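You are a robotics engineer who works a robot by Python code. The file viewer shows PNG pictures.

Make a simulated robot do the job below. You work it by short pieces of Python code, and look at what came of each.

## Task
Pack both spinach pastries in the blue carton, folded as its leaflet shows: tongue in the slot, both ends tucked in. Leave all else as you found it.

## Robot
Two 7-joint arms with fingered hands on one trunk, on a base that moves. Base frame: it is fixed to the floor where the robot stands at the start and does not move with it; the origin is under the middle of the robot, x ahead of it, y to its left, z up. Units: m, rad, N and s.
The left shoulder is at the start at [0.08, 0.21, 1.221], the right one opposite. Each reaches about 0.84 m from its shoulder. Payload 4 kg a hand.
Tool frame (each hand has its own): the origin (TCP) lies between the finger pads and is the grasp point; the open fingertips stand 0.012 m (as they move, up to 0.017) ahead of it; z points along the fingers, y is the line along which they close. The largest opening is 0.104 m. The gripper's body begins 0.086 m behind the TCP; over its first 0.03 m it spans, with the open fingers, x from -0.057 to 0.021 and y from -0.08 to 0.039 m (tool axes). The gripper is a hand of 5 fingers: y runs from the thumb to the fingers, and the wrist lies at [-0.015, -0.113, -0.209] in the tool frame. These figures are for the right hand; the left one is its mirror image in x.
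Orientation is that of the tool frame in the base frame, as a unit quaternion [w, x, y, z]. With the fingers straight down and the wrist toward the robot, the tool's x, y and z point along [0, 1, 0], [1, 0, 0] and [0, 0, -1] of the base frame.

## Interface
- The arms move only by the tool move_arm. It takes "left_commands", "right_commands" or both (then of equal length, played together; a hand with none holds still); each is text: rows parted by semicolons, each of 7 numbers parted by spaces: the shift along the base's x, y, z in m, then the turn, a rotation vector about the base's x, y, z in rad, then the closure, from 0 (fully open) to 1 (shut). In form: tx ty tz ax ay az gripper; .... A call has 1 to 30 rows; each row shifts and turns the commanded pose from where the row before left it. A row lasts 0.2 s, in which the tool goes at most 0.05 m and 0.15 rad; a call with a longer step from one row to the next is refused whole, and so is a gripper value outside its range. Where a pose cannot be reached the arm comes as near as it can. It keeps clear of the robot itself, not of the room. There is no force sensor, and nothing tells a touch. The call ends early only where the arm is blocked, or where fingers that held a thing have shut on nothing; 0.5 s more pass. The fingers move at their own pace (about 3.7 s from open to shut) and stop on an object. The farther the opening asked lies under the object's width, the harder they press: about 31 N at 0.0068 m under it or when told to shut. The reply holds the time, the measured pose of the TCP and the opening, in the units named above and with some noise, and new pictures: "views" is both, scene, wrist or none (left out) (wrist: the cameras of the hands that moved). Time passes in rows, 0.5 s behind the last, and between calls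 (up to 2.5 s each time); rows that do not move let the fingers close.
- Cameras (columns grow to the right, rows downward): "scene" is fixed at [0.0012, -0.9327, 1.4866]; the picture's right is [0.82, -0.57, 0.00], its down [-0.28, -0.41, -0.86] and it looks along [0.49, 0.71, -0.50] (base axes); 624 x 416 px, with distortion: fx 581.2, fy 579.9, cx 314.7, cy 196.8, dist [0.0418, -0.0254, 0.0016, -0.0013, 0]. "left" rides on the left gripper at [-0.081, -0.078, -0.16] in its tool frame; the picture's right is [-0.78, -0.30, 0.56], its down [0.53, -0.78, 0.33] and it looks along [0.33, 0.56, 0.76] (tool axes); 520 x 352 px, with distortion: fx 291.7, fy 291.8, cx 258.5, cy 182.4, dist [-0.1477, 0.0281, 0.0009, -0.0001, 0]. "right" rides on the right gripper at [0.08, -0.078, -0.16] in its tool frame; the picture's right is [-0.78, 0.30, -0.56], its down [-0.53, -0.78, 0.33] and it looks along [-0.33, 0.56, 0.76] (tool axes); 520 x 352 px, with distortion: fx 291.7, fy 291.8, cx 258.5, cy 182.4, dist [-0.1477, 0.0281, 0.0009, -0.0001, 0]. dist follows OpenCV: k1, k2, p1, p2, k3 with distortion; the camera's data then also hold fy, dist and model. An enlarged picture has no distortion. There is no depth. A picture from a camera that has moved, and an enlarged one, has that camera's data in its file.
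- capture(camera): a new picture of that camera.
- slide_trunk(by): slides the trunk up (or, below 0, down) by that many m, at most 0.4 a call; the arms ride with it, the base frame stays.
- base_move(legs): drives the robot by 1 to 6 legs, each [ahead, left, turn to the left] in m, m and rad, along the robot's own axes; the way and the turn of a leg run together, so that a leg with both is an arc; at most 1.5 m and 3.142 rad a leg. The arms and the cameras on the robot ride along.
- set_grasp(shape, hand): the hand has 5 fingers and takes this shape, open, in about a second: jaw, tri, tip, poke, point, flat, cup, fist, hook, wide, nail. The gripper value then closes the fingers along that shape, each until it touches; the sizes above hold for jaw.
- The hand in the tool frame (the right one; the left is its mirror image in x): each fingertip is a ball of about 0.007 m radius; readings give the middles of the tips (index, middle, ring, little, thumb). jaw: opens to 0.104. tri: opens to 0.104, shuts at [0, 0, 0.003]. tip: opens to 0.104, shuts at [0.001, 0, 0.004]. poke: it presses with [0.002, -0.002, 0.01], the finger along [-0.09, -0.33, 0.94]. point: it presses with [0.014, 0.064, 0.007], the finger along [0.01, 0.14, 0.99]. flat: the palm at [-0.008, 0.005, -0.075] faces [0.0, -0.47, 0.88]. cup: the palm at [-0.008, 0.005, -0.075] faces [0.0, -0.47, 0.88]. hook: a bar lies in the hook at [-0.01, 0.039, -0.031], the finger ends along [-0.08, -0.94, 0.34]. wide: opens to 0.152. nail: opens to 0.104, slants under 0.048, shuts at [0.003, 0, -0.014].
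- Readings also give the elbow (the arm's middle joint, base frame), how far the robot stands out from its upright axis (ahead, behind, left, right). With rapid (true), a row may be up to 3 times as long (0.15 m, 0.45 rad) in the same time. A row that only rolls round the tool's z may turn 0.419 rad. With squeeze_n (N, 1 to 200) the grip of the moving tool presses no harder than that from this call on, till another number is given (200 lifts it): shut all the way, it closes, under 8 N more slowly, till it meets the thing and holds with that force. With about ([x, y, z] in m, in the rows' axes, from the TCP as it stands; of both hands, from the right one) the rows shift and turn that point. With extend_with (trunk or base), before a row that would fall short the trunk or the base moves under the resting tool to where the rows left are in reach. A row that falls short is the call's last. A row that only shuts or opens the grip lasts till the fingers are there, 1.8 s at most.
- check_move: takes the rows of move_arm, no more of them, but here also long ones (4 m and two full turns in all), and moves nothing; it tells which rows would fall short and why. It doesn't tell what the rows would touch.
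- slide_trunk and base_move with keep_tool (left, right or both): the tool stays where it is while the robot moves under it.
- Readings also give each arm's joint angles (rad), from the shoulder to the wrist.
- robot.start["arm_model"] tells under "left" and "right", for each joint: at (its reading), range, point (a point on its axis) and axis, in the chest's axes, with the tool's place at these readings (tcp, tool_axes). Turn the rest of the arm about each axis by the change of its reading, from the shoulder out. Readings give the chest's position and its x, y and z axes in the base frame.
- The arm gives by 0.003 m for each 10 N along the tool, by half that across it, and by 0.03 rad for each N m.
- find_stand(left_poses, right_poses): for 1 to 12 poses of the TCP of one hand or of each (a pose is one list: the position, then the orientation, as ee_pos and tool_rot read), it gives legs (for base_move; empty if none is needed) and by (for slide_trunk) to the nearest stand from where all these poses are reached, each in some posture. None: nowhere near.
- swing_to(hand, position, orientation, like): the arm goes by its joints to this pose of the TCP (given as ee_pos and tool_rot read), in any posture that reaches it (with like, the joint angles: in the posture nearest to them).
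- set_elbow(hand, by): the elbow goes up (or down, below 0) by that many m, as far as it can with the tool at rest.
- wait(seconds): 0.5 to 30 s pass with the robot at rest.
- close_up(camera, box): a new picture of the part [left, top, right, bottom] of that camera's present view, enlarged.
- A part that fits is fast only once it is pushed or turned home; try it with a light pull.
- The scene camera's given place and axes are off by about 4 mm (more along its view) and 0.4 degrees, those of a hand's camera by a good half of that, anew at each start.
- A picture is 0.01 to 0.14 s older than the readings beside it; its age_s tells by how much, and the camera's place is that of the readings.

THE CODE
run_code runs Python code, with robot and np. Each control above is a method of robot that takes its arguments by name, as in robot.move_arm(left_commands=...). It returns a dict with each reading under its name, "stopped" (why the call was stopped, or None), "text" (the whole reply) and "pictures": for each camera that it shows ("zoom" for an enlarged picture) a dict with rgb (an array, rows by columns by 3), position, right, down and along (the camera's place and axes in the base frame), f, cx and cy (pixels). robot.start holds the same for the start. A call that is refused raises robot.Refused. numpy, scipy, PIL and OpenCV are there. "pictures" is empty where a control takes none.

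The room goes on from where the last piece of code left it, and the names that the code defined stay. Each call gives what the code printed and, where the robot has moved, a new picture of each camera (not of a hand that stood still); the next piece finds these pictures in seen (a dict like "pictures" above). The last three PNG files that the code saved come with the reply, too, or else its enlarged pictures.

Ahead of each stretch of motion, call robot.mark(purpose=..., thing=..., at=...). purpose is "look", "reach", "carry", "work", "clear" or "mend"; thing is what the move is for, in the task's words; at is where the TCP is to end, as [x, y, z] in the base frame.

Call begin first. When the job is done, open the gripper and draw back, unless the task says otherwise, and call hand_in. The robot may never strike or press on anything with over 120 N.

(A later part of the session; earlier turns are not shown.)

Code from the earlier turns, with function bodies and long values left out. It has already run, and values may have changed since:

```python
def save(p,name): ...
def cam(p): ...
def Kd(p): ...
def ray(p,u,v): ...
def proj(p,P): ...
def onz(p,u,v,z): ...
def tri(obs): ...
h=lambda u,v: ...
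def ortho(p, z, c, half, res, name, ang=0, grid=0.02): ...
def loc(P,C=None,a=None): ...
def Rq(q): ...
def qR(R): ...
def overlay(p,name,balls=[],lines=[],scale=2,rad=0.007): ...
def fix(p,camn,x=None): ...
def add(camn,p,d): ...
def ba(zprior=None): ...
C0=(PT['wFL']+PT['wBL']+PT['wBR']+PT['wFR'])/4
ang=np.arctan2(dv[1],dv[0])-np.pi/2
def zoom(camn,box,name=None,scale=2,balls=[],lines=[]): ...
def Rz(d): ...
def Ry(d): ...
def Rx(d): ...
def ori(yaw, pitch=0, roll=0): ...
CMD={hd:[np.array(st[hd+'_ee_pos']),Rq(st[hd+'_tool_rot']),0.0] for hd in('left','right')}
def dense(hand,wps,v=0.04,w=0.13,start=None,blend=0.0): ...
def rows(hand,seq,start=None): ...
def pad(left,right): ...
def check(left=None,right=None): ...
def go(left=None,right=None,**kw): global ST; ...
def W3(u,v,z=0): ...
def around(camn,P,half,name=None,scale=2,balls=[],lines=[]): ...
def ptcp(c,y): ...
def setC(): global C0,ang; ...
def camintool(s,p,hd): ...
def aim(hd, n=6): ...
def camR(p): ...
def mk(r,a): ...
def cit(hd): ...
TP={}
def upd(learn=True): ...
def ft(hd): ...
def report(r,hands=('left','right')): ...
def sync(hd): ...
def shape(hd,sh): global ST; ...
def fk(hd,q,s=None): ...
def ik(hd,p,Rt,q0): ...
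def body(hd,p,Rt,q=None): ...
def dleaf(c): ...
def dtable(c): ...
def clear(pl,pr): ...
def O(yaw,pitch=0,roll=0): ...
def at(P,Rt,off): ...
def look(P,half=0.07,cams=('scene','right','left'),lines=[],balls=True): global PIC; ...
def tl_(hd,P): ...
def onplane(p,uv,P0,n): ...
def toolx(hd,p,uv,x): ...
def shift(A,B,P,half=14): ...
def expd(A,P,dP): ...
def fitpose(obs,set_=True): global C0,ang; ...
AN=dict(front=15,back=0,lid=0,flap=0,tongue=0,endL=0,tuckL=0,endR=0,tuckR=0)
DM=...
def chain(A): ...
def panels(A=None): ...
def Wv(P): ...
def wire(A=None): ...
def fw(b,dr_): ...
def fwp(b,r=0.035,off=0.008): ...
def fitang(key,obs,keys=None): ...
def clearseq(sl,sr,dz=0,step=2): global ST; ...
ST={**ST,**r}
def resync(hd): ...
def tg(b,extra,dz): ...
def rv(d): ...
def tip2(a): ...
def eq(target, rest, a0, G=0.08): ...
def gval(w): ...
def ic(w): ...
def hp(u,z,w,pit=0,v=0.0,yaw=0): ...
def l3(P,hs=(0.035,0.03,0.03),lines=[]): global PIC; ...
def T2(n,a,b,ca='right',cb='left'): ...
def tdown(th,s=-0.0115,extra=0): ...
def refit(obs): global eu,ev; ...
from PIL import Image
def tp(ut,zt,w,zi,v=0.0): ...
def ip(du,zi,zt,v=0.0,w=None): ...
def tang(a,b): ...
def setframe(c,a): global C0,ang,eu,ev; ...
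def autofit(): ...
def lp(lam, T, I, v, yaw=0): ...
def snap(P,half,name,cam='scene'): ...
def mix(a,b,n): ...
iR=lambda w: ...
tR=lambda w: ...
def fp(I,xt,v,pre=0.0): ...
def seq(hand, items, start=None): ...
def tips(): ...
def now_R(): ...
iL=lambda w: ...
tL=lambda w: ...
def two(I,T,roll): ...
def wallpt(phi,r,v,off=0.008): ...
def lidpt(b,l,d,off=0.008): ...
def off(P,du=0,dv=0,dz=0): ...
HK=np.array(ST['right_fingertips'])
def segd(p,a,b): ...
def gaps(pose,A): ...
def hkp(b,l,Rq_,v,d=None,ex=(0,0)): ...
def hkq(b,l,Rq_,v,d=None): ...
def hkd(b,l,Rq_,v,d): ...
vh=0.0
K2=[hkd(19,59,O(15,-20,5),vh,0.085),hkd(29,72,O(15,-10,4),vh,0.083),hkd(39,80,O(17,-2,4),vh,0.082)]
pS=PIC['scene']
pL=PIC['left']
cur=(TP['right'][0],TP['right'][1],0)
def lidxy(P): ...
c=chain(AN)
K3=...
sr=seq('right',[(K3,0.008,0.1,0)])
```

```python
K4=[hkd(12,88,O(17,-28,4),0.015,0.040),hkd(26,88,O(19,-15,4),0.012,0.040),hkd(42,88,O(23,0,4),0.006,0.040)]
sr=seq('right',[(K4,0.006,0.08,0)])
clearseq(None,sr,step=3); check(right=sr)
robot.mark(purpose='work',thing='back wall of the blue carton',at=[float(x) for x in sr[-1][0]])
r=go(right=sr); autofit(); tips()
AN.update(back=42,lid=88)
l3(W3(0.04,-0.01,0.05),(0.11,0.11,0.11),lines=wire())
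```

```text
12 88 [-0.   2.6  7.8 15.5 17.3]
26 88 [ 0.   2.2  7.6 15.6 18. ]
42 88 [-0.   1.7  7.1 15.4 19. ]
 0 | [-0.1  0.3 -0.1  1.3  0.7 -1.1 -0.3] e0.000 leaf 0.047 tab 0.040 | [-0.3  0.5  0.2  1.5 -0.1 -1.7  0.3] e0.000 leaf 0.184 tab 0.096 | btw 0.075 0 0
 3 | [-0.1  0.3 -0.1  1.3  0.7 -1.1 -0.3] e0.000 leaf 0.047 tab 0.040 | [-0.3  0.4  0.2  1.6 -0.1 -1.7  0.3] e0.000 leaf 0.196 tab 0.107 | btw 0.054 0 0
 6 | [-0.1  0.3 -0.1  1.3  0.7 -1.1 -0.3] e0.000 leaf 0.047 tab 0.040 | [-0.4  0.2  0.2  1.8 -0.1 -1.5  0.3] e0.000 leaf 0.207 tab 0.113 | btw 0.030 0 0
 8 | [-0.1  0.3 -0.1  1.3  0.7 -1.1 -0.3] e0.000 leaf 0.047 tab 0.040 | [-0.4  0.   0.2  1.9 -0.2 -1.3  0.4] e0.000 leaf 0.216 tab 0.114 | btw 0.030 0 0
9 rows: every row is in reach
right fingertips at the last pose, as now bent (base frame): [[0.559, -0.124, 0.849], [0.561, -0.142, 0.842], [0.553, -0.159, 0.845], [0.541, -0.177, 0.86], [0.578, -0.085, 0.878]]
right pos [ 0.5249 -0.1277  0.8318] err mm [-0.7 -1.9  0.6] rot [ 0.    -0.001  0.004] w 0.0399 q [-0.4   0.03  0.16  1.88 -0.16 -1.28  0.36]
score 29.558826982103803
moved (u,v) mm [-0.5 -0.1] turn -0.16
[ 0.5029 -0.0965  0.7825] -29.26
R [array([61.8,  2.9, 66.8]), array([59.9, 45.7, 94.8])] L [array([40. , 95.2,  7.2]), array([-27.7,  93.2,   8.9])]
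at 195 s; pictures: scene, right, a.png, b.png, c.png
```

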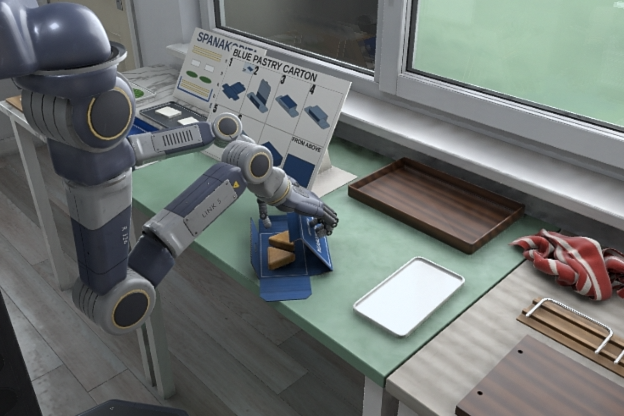

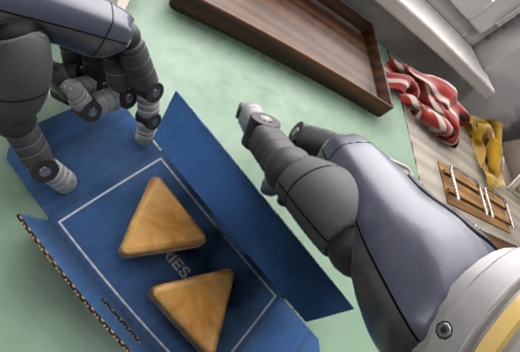

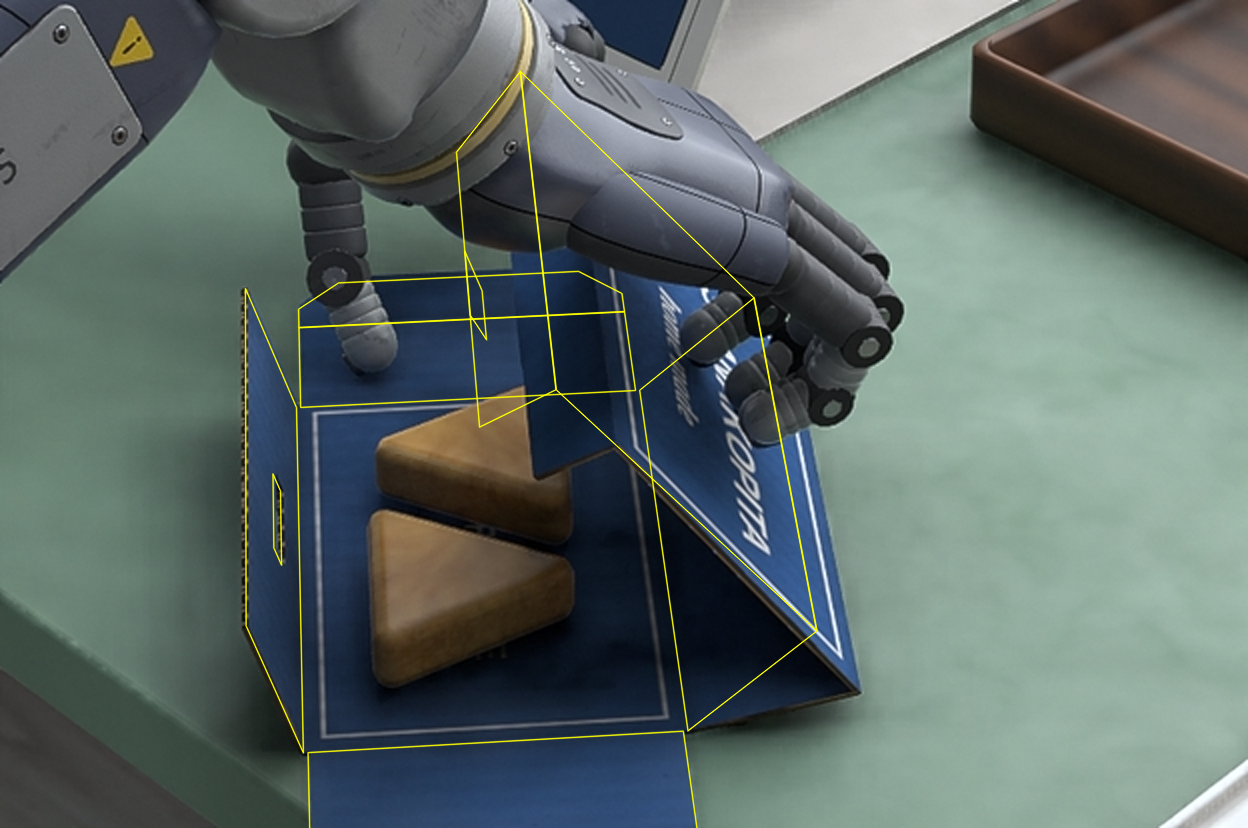

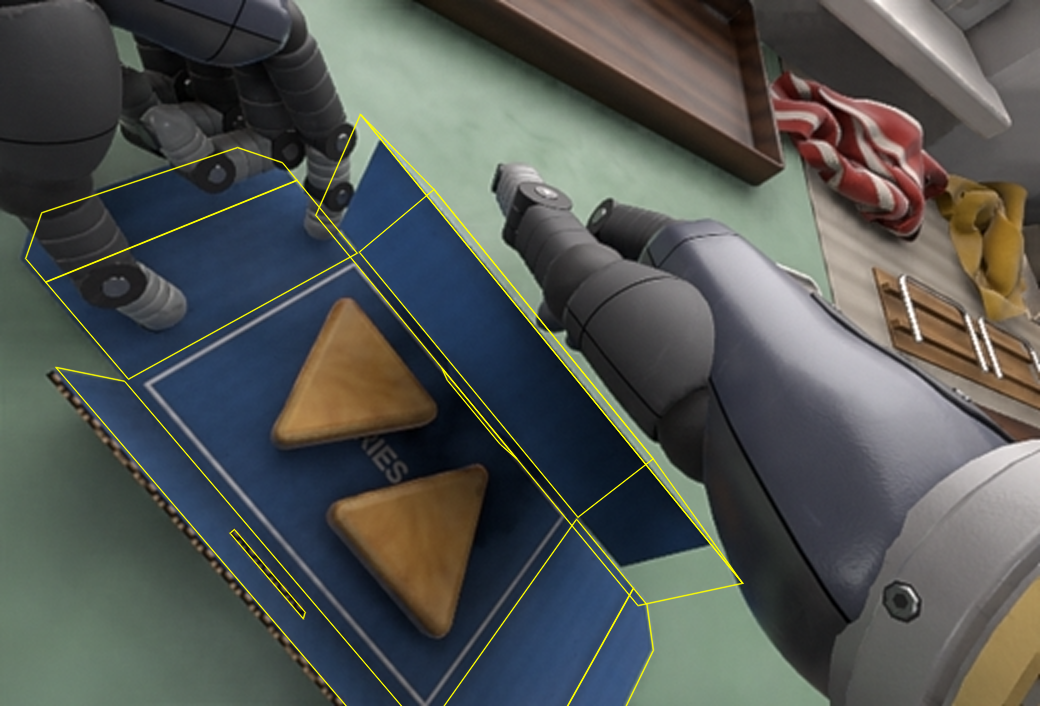

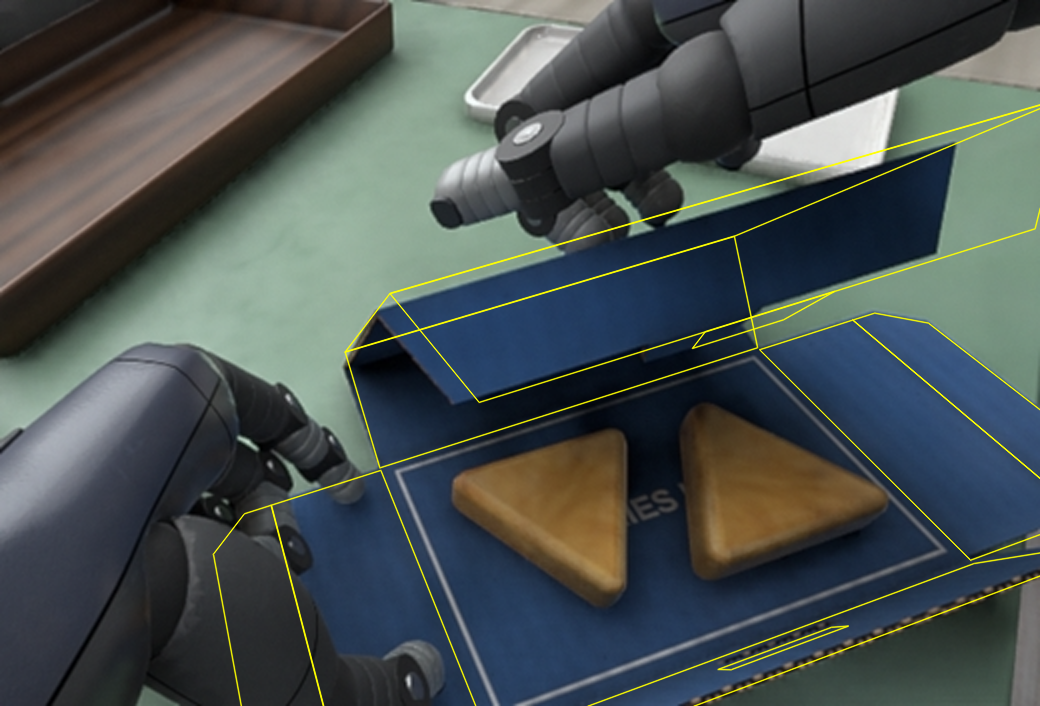

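```python
pS=PIC['scene']
fitang('lid',[(pS,(859,691),'back',2),(pS,(616,448),'lid',2),(pS,(535,478),'flap',2)],['back','lid','flap'])
print([lidxy(p) for p in ft('right')])
def OW(yaw,pit,roll): return rv(pit)*O(yaw,0,roll)
def hz(P): return [round(loc(P[0]+P[1].apply(f))[2]*1000,1) for f in HK],[round(loc(P[0]+P[1].apply(f))[1]*1000) for f in HK]
def hki(b,l,Rq_,v,d,pre=0):
    q=lidpt(b,l,d,0.008-pre); P=(at(W3(q[0],v,q[1]),Rq_,HK[0]),Rq_,0.0); print(b,l,gaps(P,dict(back=b,lid=l)),[[float(x) for x in y] for y in hz(P)]); return P
K5=[hki(9,115,OW(20,-7,4),0.010,0.050),hki(4,108,OW(16,-16,3),0.025,0.030),hki(3,102,OW(14,-20,0),0.036,0.0115)]
K6=[hki(12,102,OW(14,-15,22),0.036,0.0108,0.001),hki(21,102,OW(13,-10,35),0.036,0.010,0.001)]
clearseq(None,K5+K6,step=1)
```

```text
{'back': 11.5, 'lid': 115.6, 'flap': 93.4} [-0.8  0.7 -0.1 -0.5 -0.1  0.1]
[array([66.1, 10.3]), array([53.9, 14.3]), array([54.9, 17.7]), array([67.4, 25.7]), array([89.6, 25.7])]
9 115 [ 0.   0.7  5.6 13.2 21. ] [[51.9, 41.5, 48.1, 61.1, 82.0], [10.0, -7.0, -26.0, -47.0, 50.0]]
4 108 [-0.   0.7  4.4 10.5 21.5] [[32.9, 22.1, 29.0, 42.5, 60.5], [25.0, 7.0, -12.0, -32.0, 66.0]]
3 102 [-0.   1.5  4.8 10.1 20.1] [[14.5, 4.5, 12.4, 27.1, 38.9], [36.0, 17.0, -1.0, -21.0, 78.0]]
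12 102 [-1.  -2.6 -3.9 -3.7 30.9] [[21.0, 5.0, 6.1, 13.0, 58.0], [36.0, 22.0, 2.0, -22.0, 65.0]]
21 102 [-1.  -1.1  1.1 -1.5 37.9] [[27.2, 8.6, 5.4, 7.2, 70.0], [36.0, 25.0, 6.0, -19.0, 55.0]]
 0 | [-0.1  0.3 -0.1  1.3  0.7 -1.1 -0.3] e0.000 leaf 0.047 tab 0.040 | [-0.4  0.1  0.2  1.8 -0.1 -1.4  0.4] e0.000 leaf 0.206 tab 0.101 | btw 0.029 0 0
 1 | [-0.1  0.3 -0.1  1.3  0.7 -1.1 -0.3] e0.000 leaf 0.047 tab 0.040 | [-0.4  0.3  0.2  1.6 -0.1 -1.5  0.4] e0.000 leaf 0.184 tab 0.082 | btw 0.039 0 0
 2 | [-0.1  0.3 -0.1  1.3  0.7 -1.1 -0.3] e0.000 leaf 0.047 tab 0.040 | [-0.4  0.4  0.2  1.4 -0.1 -1.5  0.4] e0.000 leaf 0.161 tab 0.066 | btw 0.045 0 0
 3 | [-0.1  0.3 -0.1  1.3  0.7 -1.1 -0.3] e0.000 leaf 0.047 tab 0.040 | [-0.3  0.2  0.3  1.6  0.2 -1.3  0.5] e0.000 leaf 0.190 tab 0.049 | btw 0.076 0 0
 4 | [-0.1  0.3 -0.1  1.3  0.7 -1.1 -0.3] e0.000 leaf 0.047 tab 0.040 | [-0.3  0.1  0.3  1.6  0.4 -1.   0.5] e0.000 leaf 0.201 tab 0.039 | btw 0.093 0 0
at 195 s; pictures: none, as the robot has not moved
```

```python
K5=[hki(9,115,OW(21,-8,4),0.010,0.050),hki(4,108,OW(19,-17,3),0.025,0.030),hki(3,102,OW(19,-21,0),0.036,0.013)]
K6=[hki(12,102,OW(22,-16,22),0.036,0.0122,0.001),hki(21,102,OW(21,-11,35),0.036,0.0115,0.001)]
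sr=seq('right',[(K5,0.008,0.08,1),(K6,0.004,0.08,0)])
clearseq(None,sr,step=3); check(right=sr)
robot.mark(purpose='work',thing='back wall of the blue carton',at=[float(x) for x in sr[-1][0]])
r=go(right=sr); autofit(); tips()
AN.update(back=21,lid=102)
l3(W3(0.07,-0.02,0.03),(0.08,0,0.11),lines=wire())
```

```text
9 115 [ 0.   0.7  5.9 14.  20.9] [[51.9, 41.3, 47.8, 60.8, 82.0], [10.0, -7.0, -26.0, -47.0, 50.0]]
4 108 [-0.   1.2  5.8 12.9 20.2] [[32.9, 21.7, 28.3, 41.5, 60.9], [25.0, 7.0, -11.0, -32.0, 66.0]]
3 102 [-0.   2.6  7.3 14.2 17.4] [[16.0, 5.3, 12.6, 26.6, 41.4], [36.0, 18.0, 0.0, -20.0, 78.0]]
12 102 [-1.  -2.1 -0.5  2.3 28.2] [[22.3, 5.7, 6.0, 12.1, 60.1], [36.0, 23.0, 3.0, -21.0, 66.0]]
21 102 [-1.  -1.9  1.7  1.  36.4] [[28.5, 9.6, 5.9, 7.1, 71.5], [36.0, 26.0, 6.0, -18.0, 57.0]]
 0 | [-0.1  0.3 -0.1  1.3  0.7 -1.1 -0.3] e0.000 leaf 0.047 tab 0.040 | [-0.4  0.1  0.2  1.8 -0.1 -1.3  0.4] e0.000 leaf 0.211 tab 0.107 | btw 0.030 0 0
 3 | [-0.1  0.3 -0.1  1.3  0.7 -1.1 -0.3] e0.000 leaf 0.047 tab 0.040 | [-0.3  0.2  0.2  1.7 -0.1 -1.5  0.3] e0.000 leaf 0.193 tab 0.089 | btw 0.037 0 0
 6 | [-0.1  0.3 -0.1  1.3  0.7 -1.1 -0.3] e0.000 leaf 0.047 tab 0.040 | [-0.3  0.3  0.2  1.5 -0.1 -1.5  0.3] e0.000 leaf 0.174 tab 0.072 | btw 0.047 0 0
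 9 | [-0.1  0.3 -0.1  1.3  0.7 -1.1 -0.3] e0.000 leaf 0.047 tab 0.040 | [-0.3  0.3  0.2  1.5  0.  -1.5  0.3] e0.000 leaf 0.173 tab 0.063 | btw 0.056 0 0
12 | [-0.1  0.3 -0.1  1.3  0.7 -1.1 -0.3] e0.000 leaf 0.047 tab 0.040 | [-0.3  0.3  0.3  1.5  0.2 -1.3  0.3] e0.000 leaf 0.187 tab 0.052 | btw 0.082 0 0
15 | [-0.1  0.3 -0.1  1.3  0.7 -1.1 -0.3] e0.000 leaf 0.047 tab 0.040 | [-0.3  0.2  0.4  1.6  0.4 -1.2  0.2] e0.000 leaf 0.199 tab 0.041 | btw 0.105 0 0
16 | [-0.1  0.3 -0.1  1.3  0.7 -1.1 -0.3] e0.000 leaf 0.047 tab 0.040 | [-0.3  0.1  0.4  1.6  0.5 -1.1  0.2] e0.000 leaf 0.202 tab 0.038 | btw 0.112 0 0
17 rows: every row is in reach
right fingertips at the last pose, as now bent (base frame): [[0.597, -0.112, 0.813], [0.597, -0.122, 0.797], [0.587, -0.138, 0.79], [0.574, -0.16, 0.793], [0.622, -0.098, 0.856]]
right pos [ 0.5641 -0.1046  0.8005] err mm [ 1.4 -3.3  0.2] rot [-0.005 -0.003 -0.003] w 0.0399 q [-0.26  0.11  0.37  1.57  0.53 -1.14  0.22]
score 26.46380231738902
moved (u,v) mm [-5.4  0.1] turn -1.34
[ 0.4983 -0.0938  0.7825] -30.6
R [array([96.7, 33.9, 30.2]), array([111.5,  58.4,  72.7])] L [array([42.7, 97. ,  7.8]), array([-27.3,  94.6,   9.1])]
at 199 s; pictures: scene, right, d.png, a.png, c.png
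```

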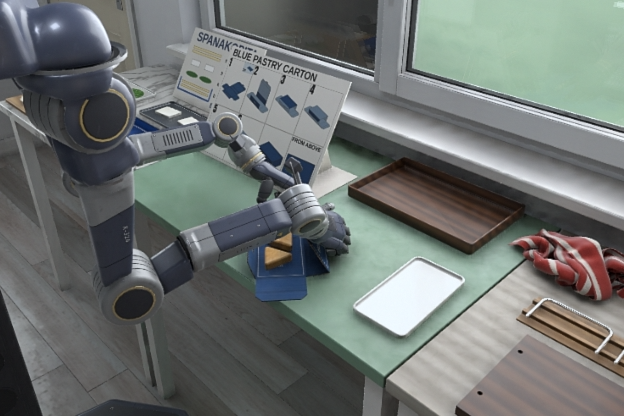

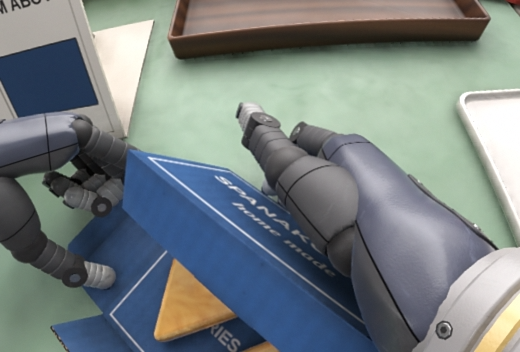

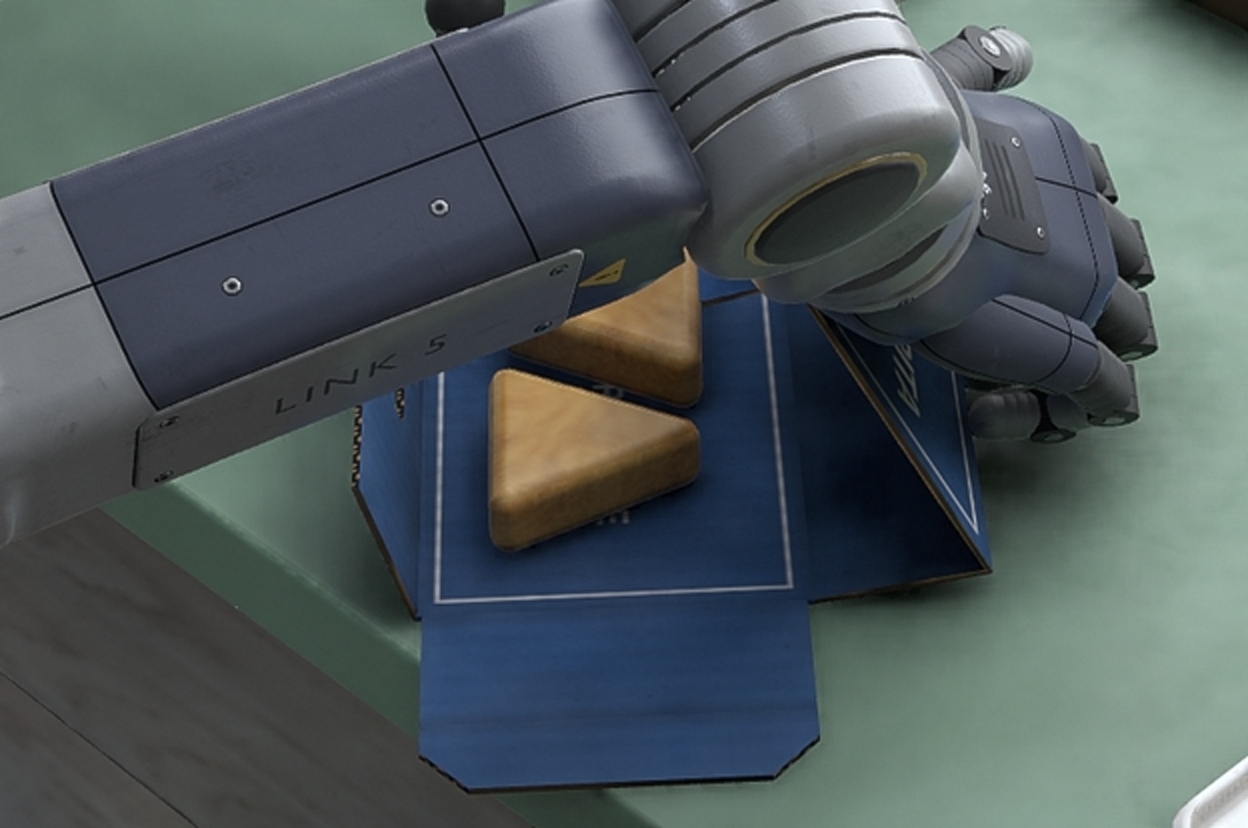

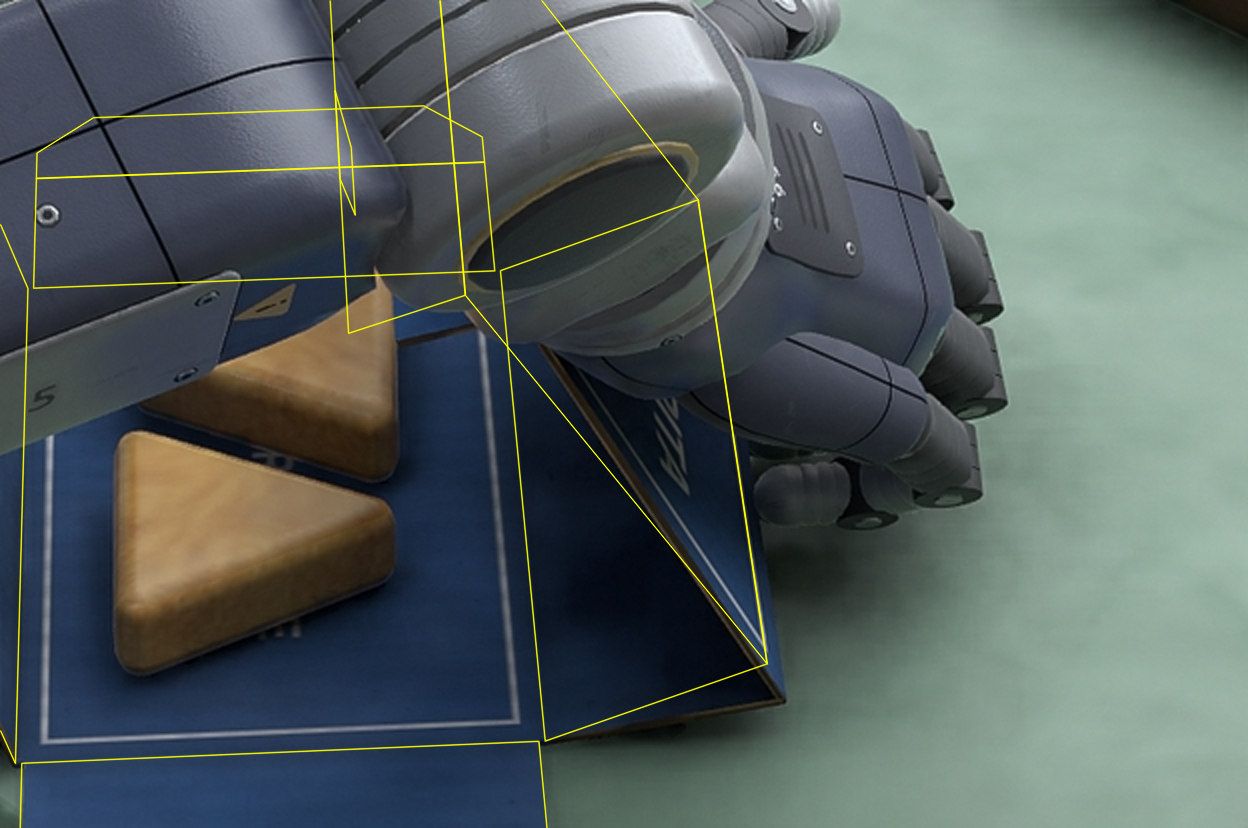

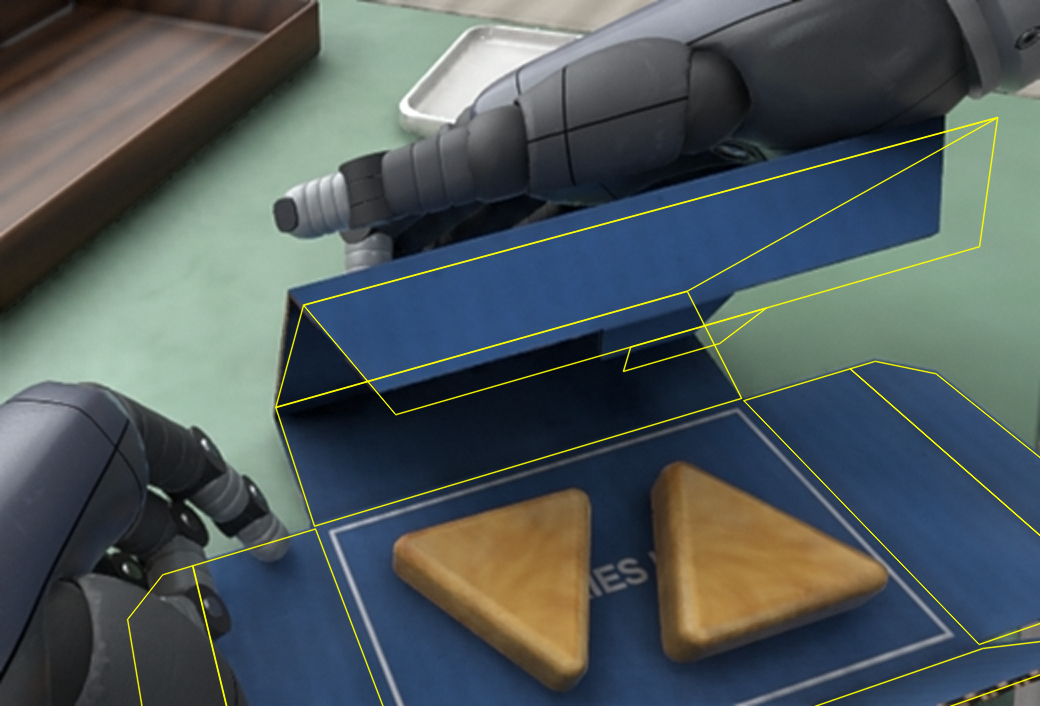

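```python
pS=PIC['scene']; pL=PIC['left']
fitang('lid',[(pS,(784,700),'back',2),(pL,(290,291),'lid',1),(pL,(277,416),'back',1),(pL,(938,231),'flap',2)],['back','lid'])
print((chain(AN)*1000).round(1)); print([(loc(p)*1000).round(1) for p in ft('right')]); print(np.array(ST['right_fingertips'])-HK)
print(gaps(CMD['right'],{}),hz(CMD['right']))
def hkr(b,Rq_,v,el,pre=0.0,l=None,k=2):
    if b<=90-el: q=lidpt(b,0,0,0)+(0.008-pre)*np.array([np.cos(np.radians(el)),-np.sin(np.radians(el))])
    else: q=lidpt(b,0,-0.008*np.radians(b-90+el),0.008-pre)
    P=(at(W3(q[0],v,q[1]),Rq_,HK[k]),Rq_,0.0); print(b,gaps(P,dict(back=b,lid=l or 118-b)),[[float(x) for x in y] for y in hz(P)]); return P
for yw,pi_,ro in((16,-11,36),(12,-11,36),(8,-11,36),(12,-16,36),(12,-11,40)): hkr(AN['back'],OW(yw,pi_,ro),0.008,30)
```

```text
{'back': 9.6, 'lid': 108.2} [-1.1 -0.2  0.1 -0.2 -0.3  1.   0.2  0.1]
[[49.7 -1. ]
 [93.8  6.5]
 [46.1 96.9]
 [23.9 83.4]
 [25.7 72.3]]
[array([96.7, 33.9, 30.2]), array([101.5,  24.7,  13.7]), array([102.5,   6.2,   7.6]), array([102.3, -19.4,   9.6]), array([111.5,  58.4,  72.7])]
[[-0.0004 -0.0026 -0.0015]
 [ 0.0013 -0.0015 -0.0034]
 [ 0.0007 -0.0006 -0.0009]
 [ 0.0006 -0.0026 -0.0015]
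 [ 0.0021 -0.0023  0.0012]]
[ 3.8 -2.  -1.8 -0.4 38.2] ([np.float64(28.5), np.float64(9.6), np.float64(5.9), np.float64(7.1), np.float64(71.5)], [38, 28, 9, -16, 59])
9.6 [ 6.   0.2 -0.  -1.7 42.6] [[25.1, 6.1, 2.5, 3.7, 67.9], [38.0, 28.0, 8.0, -16.0, 57.0]]
9.6 [ 7.7  1.5 -0.  -3.4 45.3] [[24.7, 5.9, 2.5, 4.0, 67.3], [38.0, 28.0, 8.0, -16.0, 56.0]]
9.6 [ 9.3  2.9 -0.  -4.9 47.9] [[24.3, 5.6, 2.5, 4.3, 66.6], [38.0, 27.0, 8.0, -16.0, 56.0]]
9.6 [ 9.3  1.8 -0.  -3.4 49.2] [[24.5, 5.6, 2.5, 4.2, 65.2], [38.0, 28.0, 8.0, -16.0, 56.0]]
9.6 [ 9.2  1.8 -0.  -2.6 48. ] [[26.6, 7.1, 2.5, 2.4, 70.1], [37.0, 27.0, 8.0, -16.0, 52.0]]
at 199 s; pictures: none, as the robot has not moved
```

```python
def ringP(b,Rq_,o,v=0.008):
    q=lidpt(b,0,0,0)+np.array(o)*1e-3; return (at(W3(q[0],v,q[1]),Rq_,HK[2]),Rq_,0.0)
Rr=OW(17,-10,36)
sr=seq('right',[([ringP(9.6,Rr,(8.5,-2.3))],0.002,0.05,1),([ringP(9.6,Rr,(6.5,-2.3))],0.001,0.05,0),
  ([ringP(b,Rr,(6.3,-2.6)) for b in(15,22,29,36)],0.0025,0.05,0)])
robot.mark(purpose='work',thing='back wall of the blue carton',at=[float(x) for x in sr[-1][0]])
r=go(right=sr); autofit(); tips(); print([(loc(p)*1000).round(1) for p in ft('right')])
AN.update(back=36,lid=82)
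l3(W3(0.07,-0.02,0.03),(0.08,0,0.11),lines=wire())
```

```text
right pos [ 0.5601 -0.0981  0.8169] err mm [ 1.  -2.6  0.2] rot [0.003 0.004 0.002] w 0.0399 q [-0.3   0.06  0.34  1.67  0.45 -1.1   0.39]
score 29.731382009295626
moved (u,v) mm [-4.2  1.5] turn -1.66
[ 0.4954 -0.0903  0.7825] -32.26
R [array([93.9, 35.4, 46.8]), array([110.1,  58.7,  89.4])] L [array([45.6, 96.2,  8.6]), array([-27.9,  93.5,   9.1])]
[array([93.9, 35.4, 46.8]), array([98.2, 26. , 30.2]), array([96.6,  7.6, 23.6]), array([ 95.4, -18. ,  24.6]), array([110.1,  58.7,  89.4])]
at 202 s; pictures: scene, right, d.png, a.png, c.png
```

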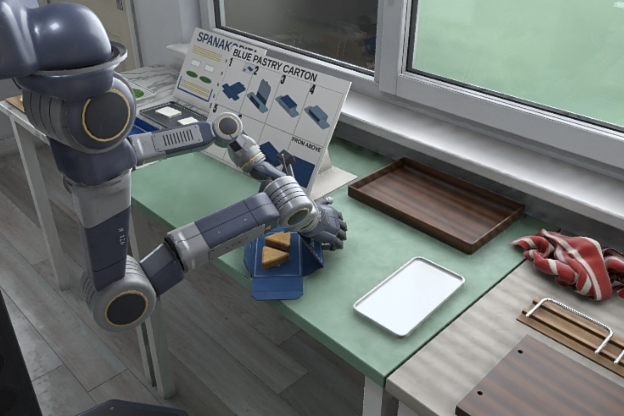

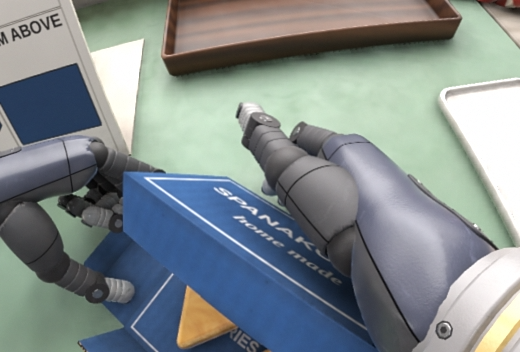

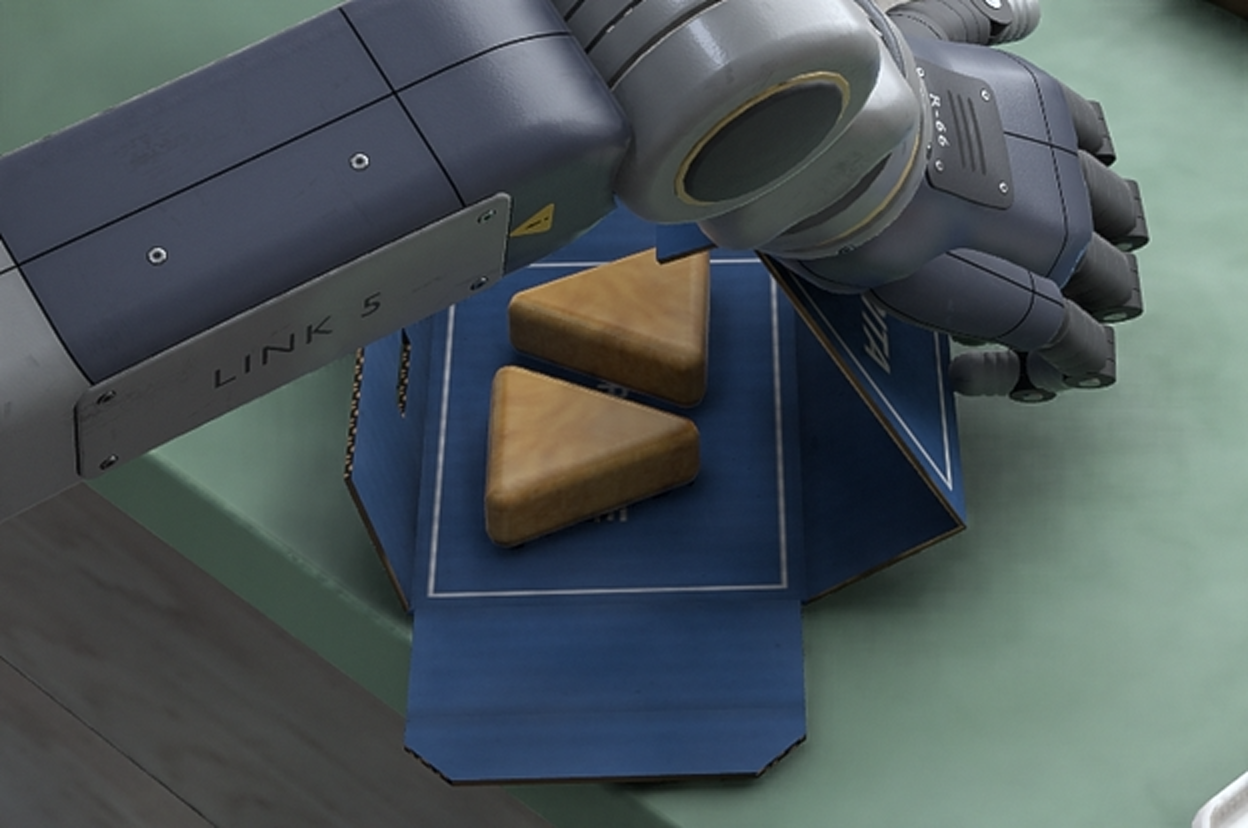

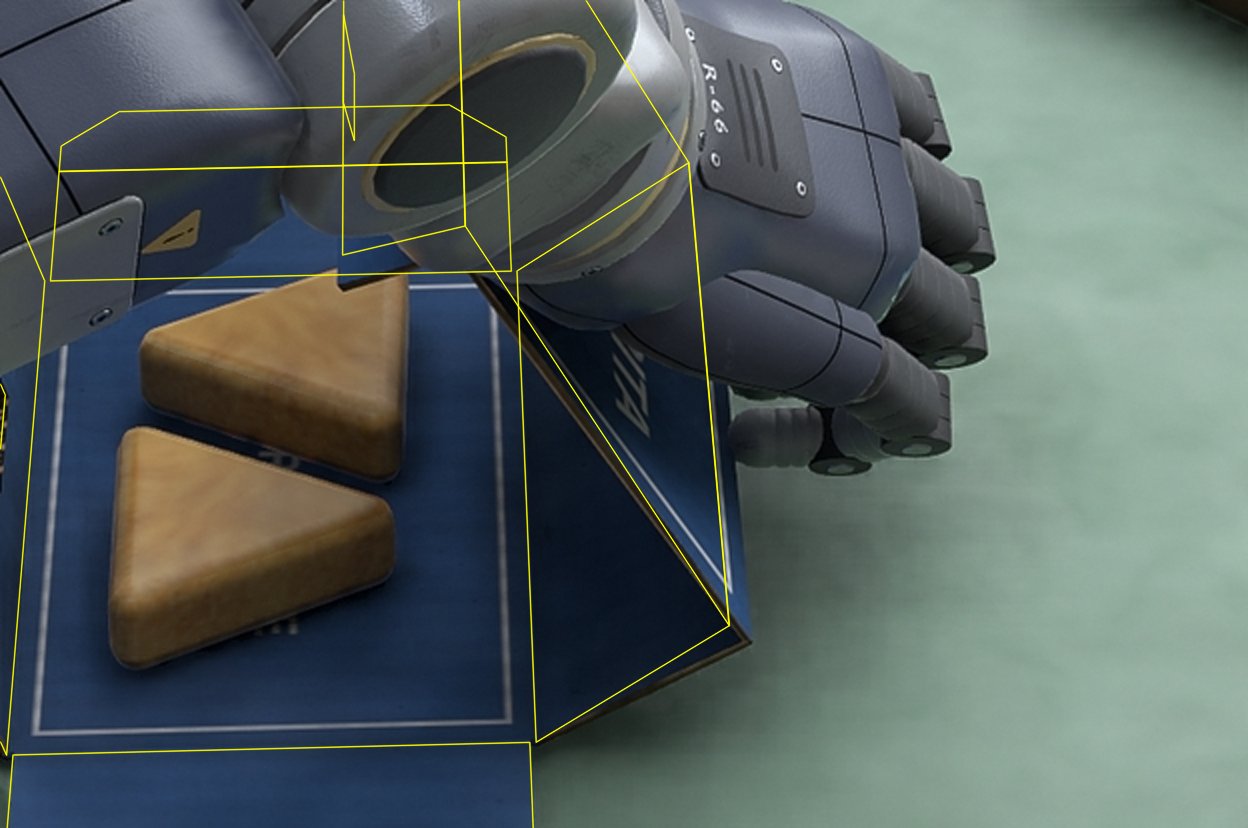

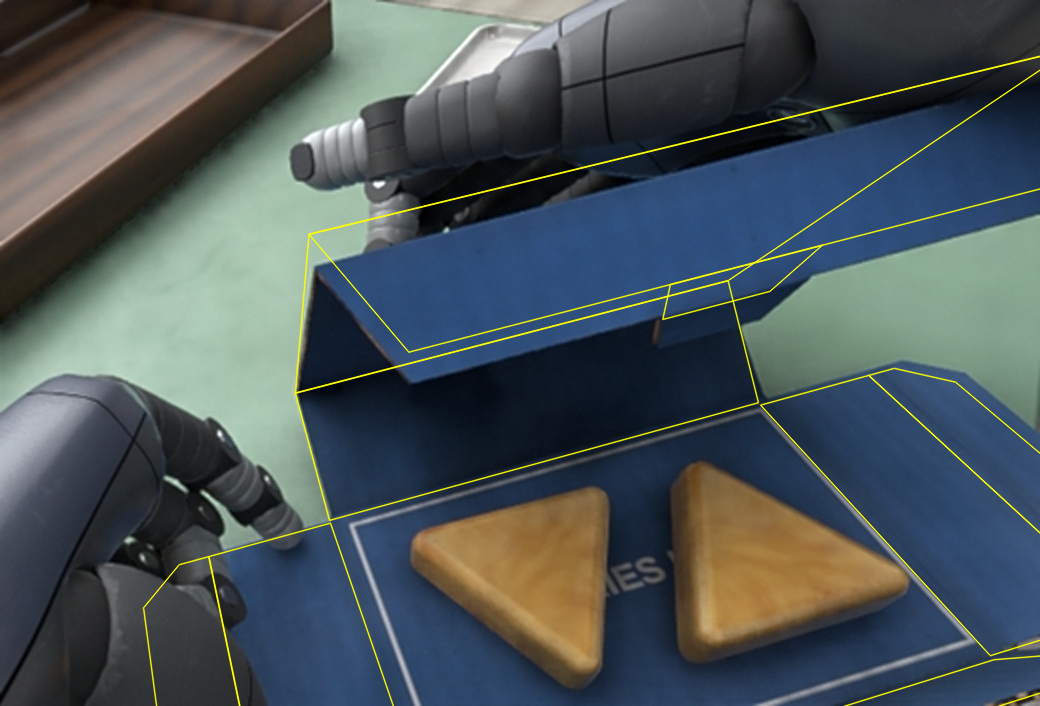

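```python
print(AN,DM,C0,np.degrees(ang) if abs(ang)<3.2 else ang)
print(CMD)
```

```text
{'front': 73.2, 'back': 36, 'lid': 82, 'flap': 93.4, 'tongue': 68, 'endL': 0, 'tuckL': 0, 'endR': 0, 'tuckR': 0} {'hu': 0.0497, 'hv': 0.0797, 'front': 0.0433, 'back': 0.0447, 'lid': 0.1022, 'flap': 0.026, 'tongue': 0.0112, 'end': 0.0425, 'tuck': 0.0238, 'hz': -0.001} [ 0.4954 -0.0903  0.7825] -32.2570777946223
{'left': [array([ 0.5533, -0.013 ,  0.7869]), Rotation.from_matrix(array([[ 0.4262,  0.8705, -0.2461],
                            [ 0.7539, -0.4922, -0.4352],
                            [-0.5   ,  0.    , -0.866 ]])), 0.39516908212560375], 'right': [array([ 0.5591, -0.0955,  0.8166]), Rotation.from_matrix(array([[ 0.2812,  0.9594,  0.0196],
                            [ 0.7325, -0.2278,  0.6415],
                            [ 0.6199, -0.1661, -0.7669]])), 0.0]}
at 202 s; pictures: none, as the robot has not moved
```

```python
print(HK)
l3(W3(0.04,0,0.05),(0.11,0.11,0.11),lines=wire())
```

```text
[[ 0.0085  0.0355 -0.0154]
 [-0.0114  0.0382 -0.0074]
 [-0.0288  0.0323 -0.0153]
 [-0.0469  0.0241 -0.0296]
 [ 0.0479  0.0505 -0.0432]]
at 202 s; pictures: a.png, b.png, c.png
```

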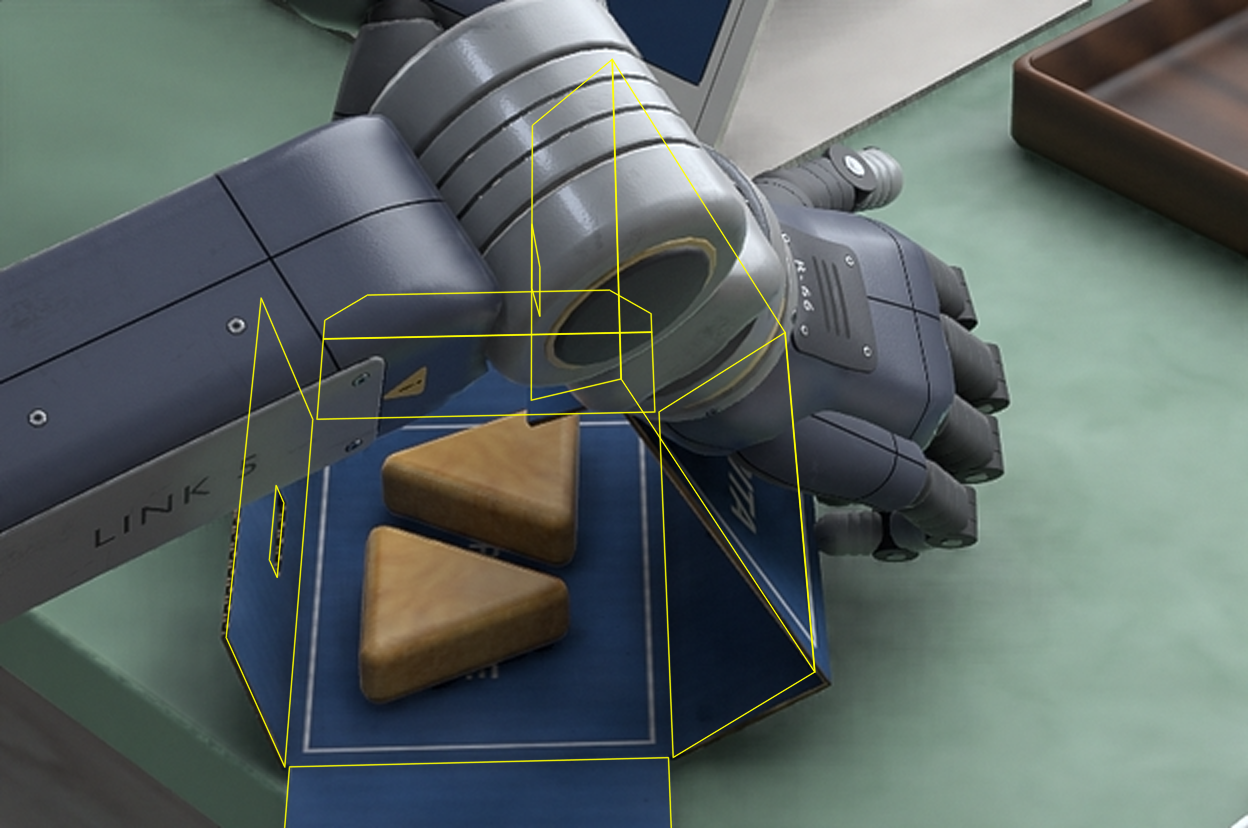

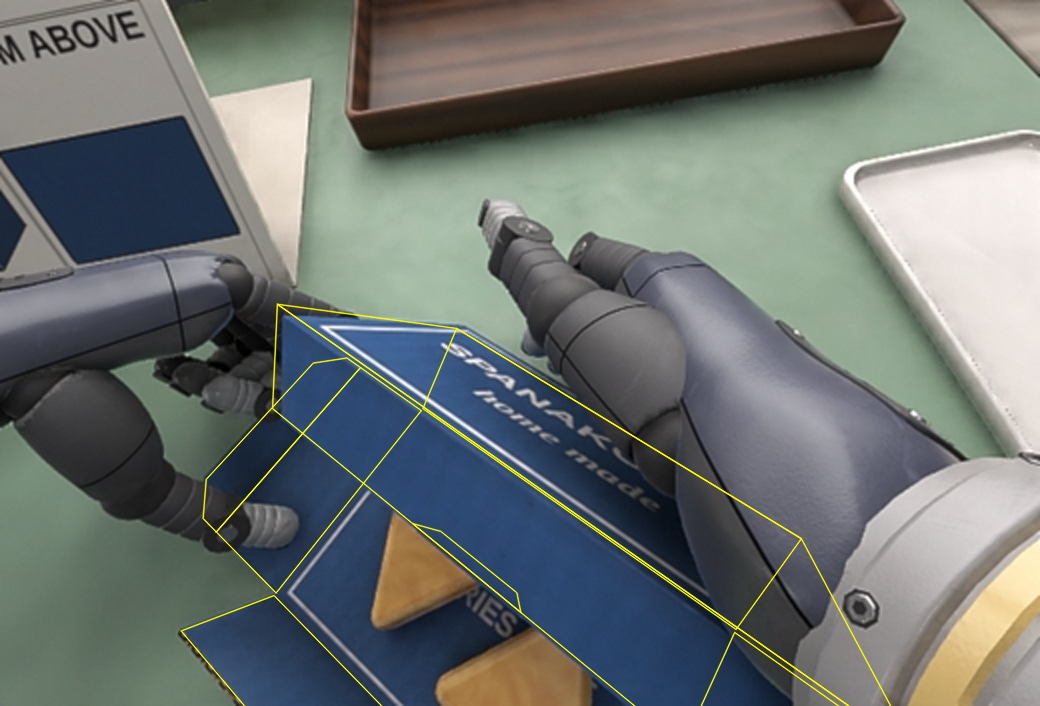

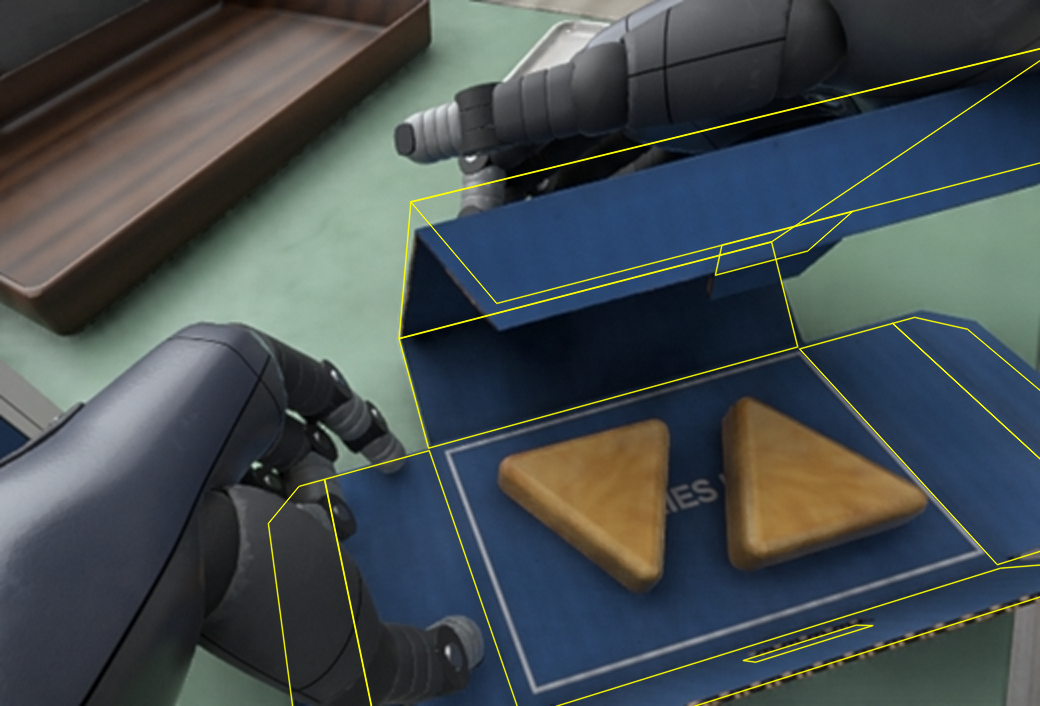

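```python
fitang(None,[(PIC['scene'],(829,683),'back',2),(PIC['left'],(416,229),'lid',1),(PIC['right'],(282,317),'lid',1)],['back','lid'])
upd(False)
print([(loc(p)*1000).round(1) for p in ft('right')]); print([(loc(p)*1000).round(1) for p in ft('left')])
print(gaps(CMD['right'],{}), gaps(TP['right'],{}), lidpt(AN['back'],0,0,0))
a=around('scene',W3(0.085,-0.04,0.025),0.045,'a.png',lines=wire())
c=around('left',W3(0.045,0.09,0.005),0.03,'c.png',lines=wire())
print(ST['text'])
```

```text
{'back': 30.2, 'lid': 90.3} [-1.3  0.  -0.4  0.   0.7  0.4]
[array([93.9, 35.4, 46.8]), array([98.2, 26. , 30.2]), array([96.6,  7.6, 23.6]), array([ 95.4, -18. ,  24.6]), array([110.1,  58.7,  89.4])]
[array([45.6, 96.2,  8.6]), array([  3.4, 129.5,  49. ]), array([ -0.2, 147.7,  47.6]), array([ -2.2, 160.3,  47.3]), array([-27.9,  93.5,   9.1])]
[ 8.5  1.5 -0.1 -0.  45.2] [10.5  3.5  2.2  2.2 47.3] [0.0883 0.0215]
clock: 201.9
left_ee_pos: [0.5554, -0.015, 0.7935]
left_tool_rot: [0.135, 0.836, 0.484, -0.221]
left_grip_width: 0.0572
left_shape: tip
left_fingertips: [[-0.0012, 0.0364, 0.0041], [0.009, -0.0038, -0.0488], [0.0256, -0.0066, -0.0567], [0.0367, -0.008, -0.0628], [-0.0012, -0.0371, 0.0027]]
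left_joint angles: [-0.138, 0.298, -0.054, 1.333, 0.695, -1.152, -0.281]
left_elbow: [0.2181, 0.2003, 0.9272]
right_ee_pos: [0.5582, -0.0975, 0.8168]
right_tool_rot: [-0.27, 0.753, 0.561, 0.212]
right_grip_width: 0.0399
right_shape: hook
right_fingertips: [[0.0081, 0.0329, -0.0169], [-0.0101, 0.0367, -0.0108], [-0.0281, 0.0304, -0.0155], [-0.047, 0.0209, -0.03], [0.05, 0.0482, -0.042]]
right_joint angles: [-0.297, 0.061, 0.342, 1.67, 0.45, -1.1, 0.393]
right_elbow: [0.148, -0.2032, 0.9214]
right joints allow a turn about the tool's z of: [3.316, -3.142]
trunk travel left (down, up): [-0.596, 0.244]
robot x, y, heading: [0.068, -0.0007, 0.009]
stands out: [0.562, 0.27, 0.282, 0.291]
chest position: [0.0737, 0.0004, 1.2214]
chest axes: [[1.0, 0.0019, -0.0014], [-0.0019, 1.0, 0.0004], [0.0014, -0.0004, 1.0]]
at 202 s; pictures: a.png, c.png
```

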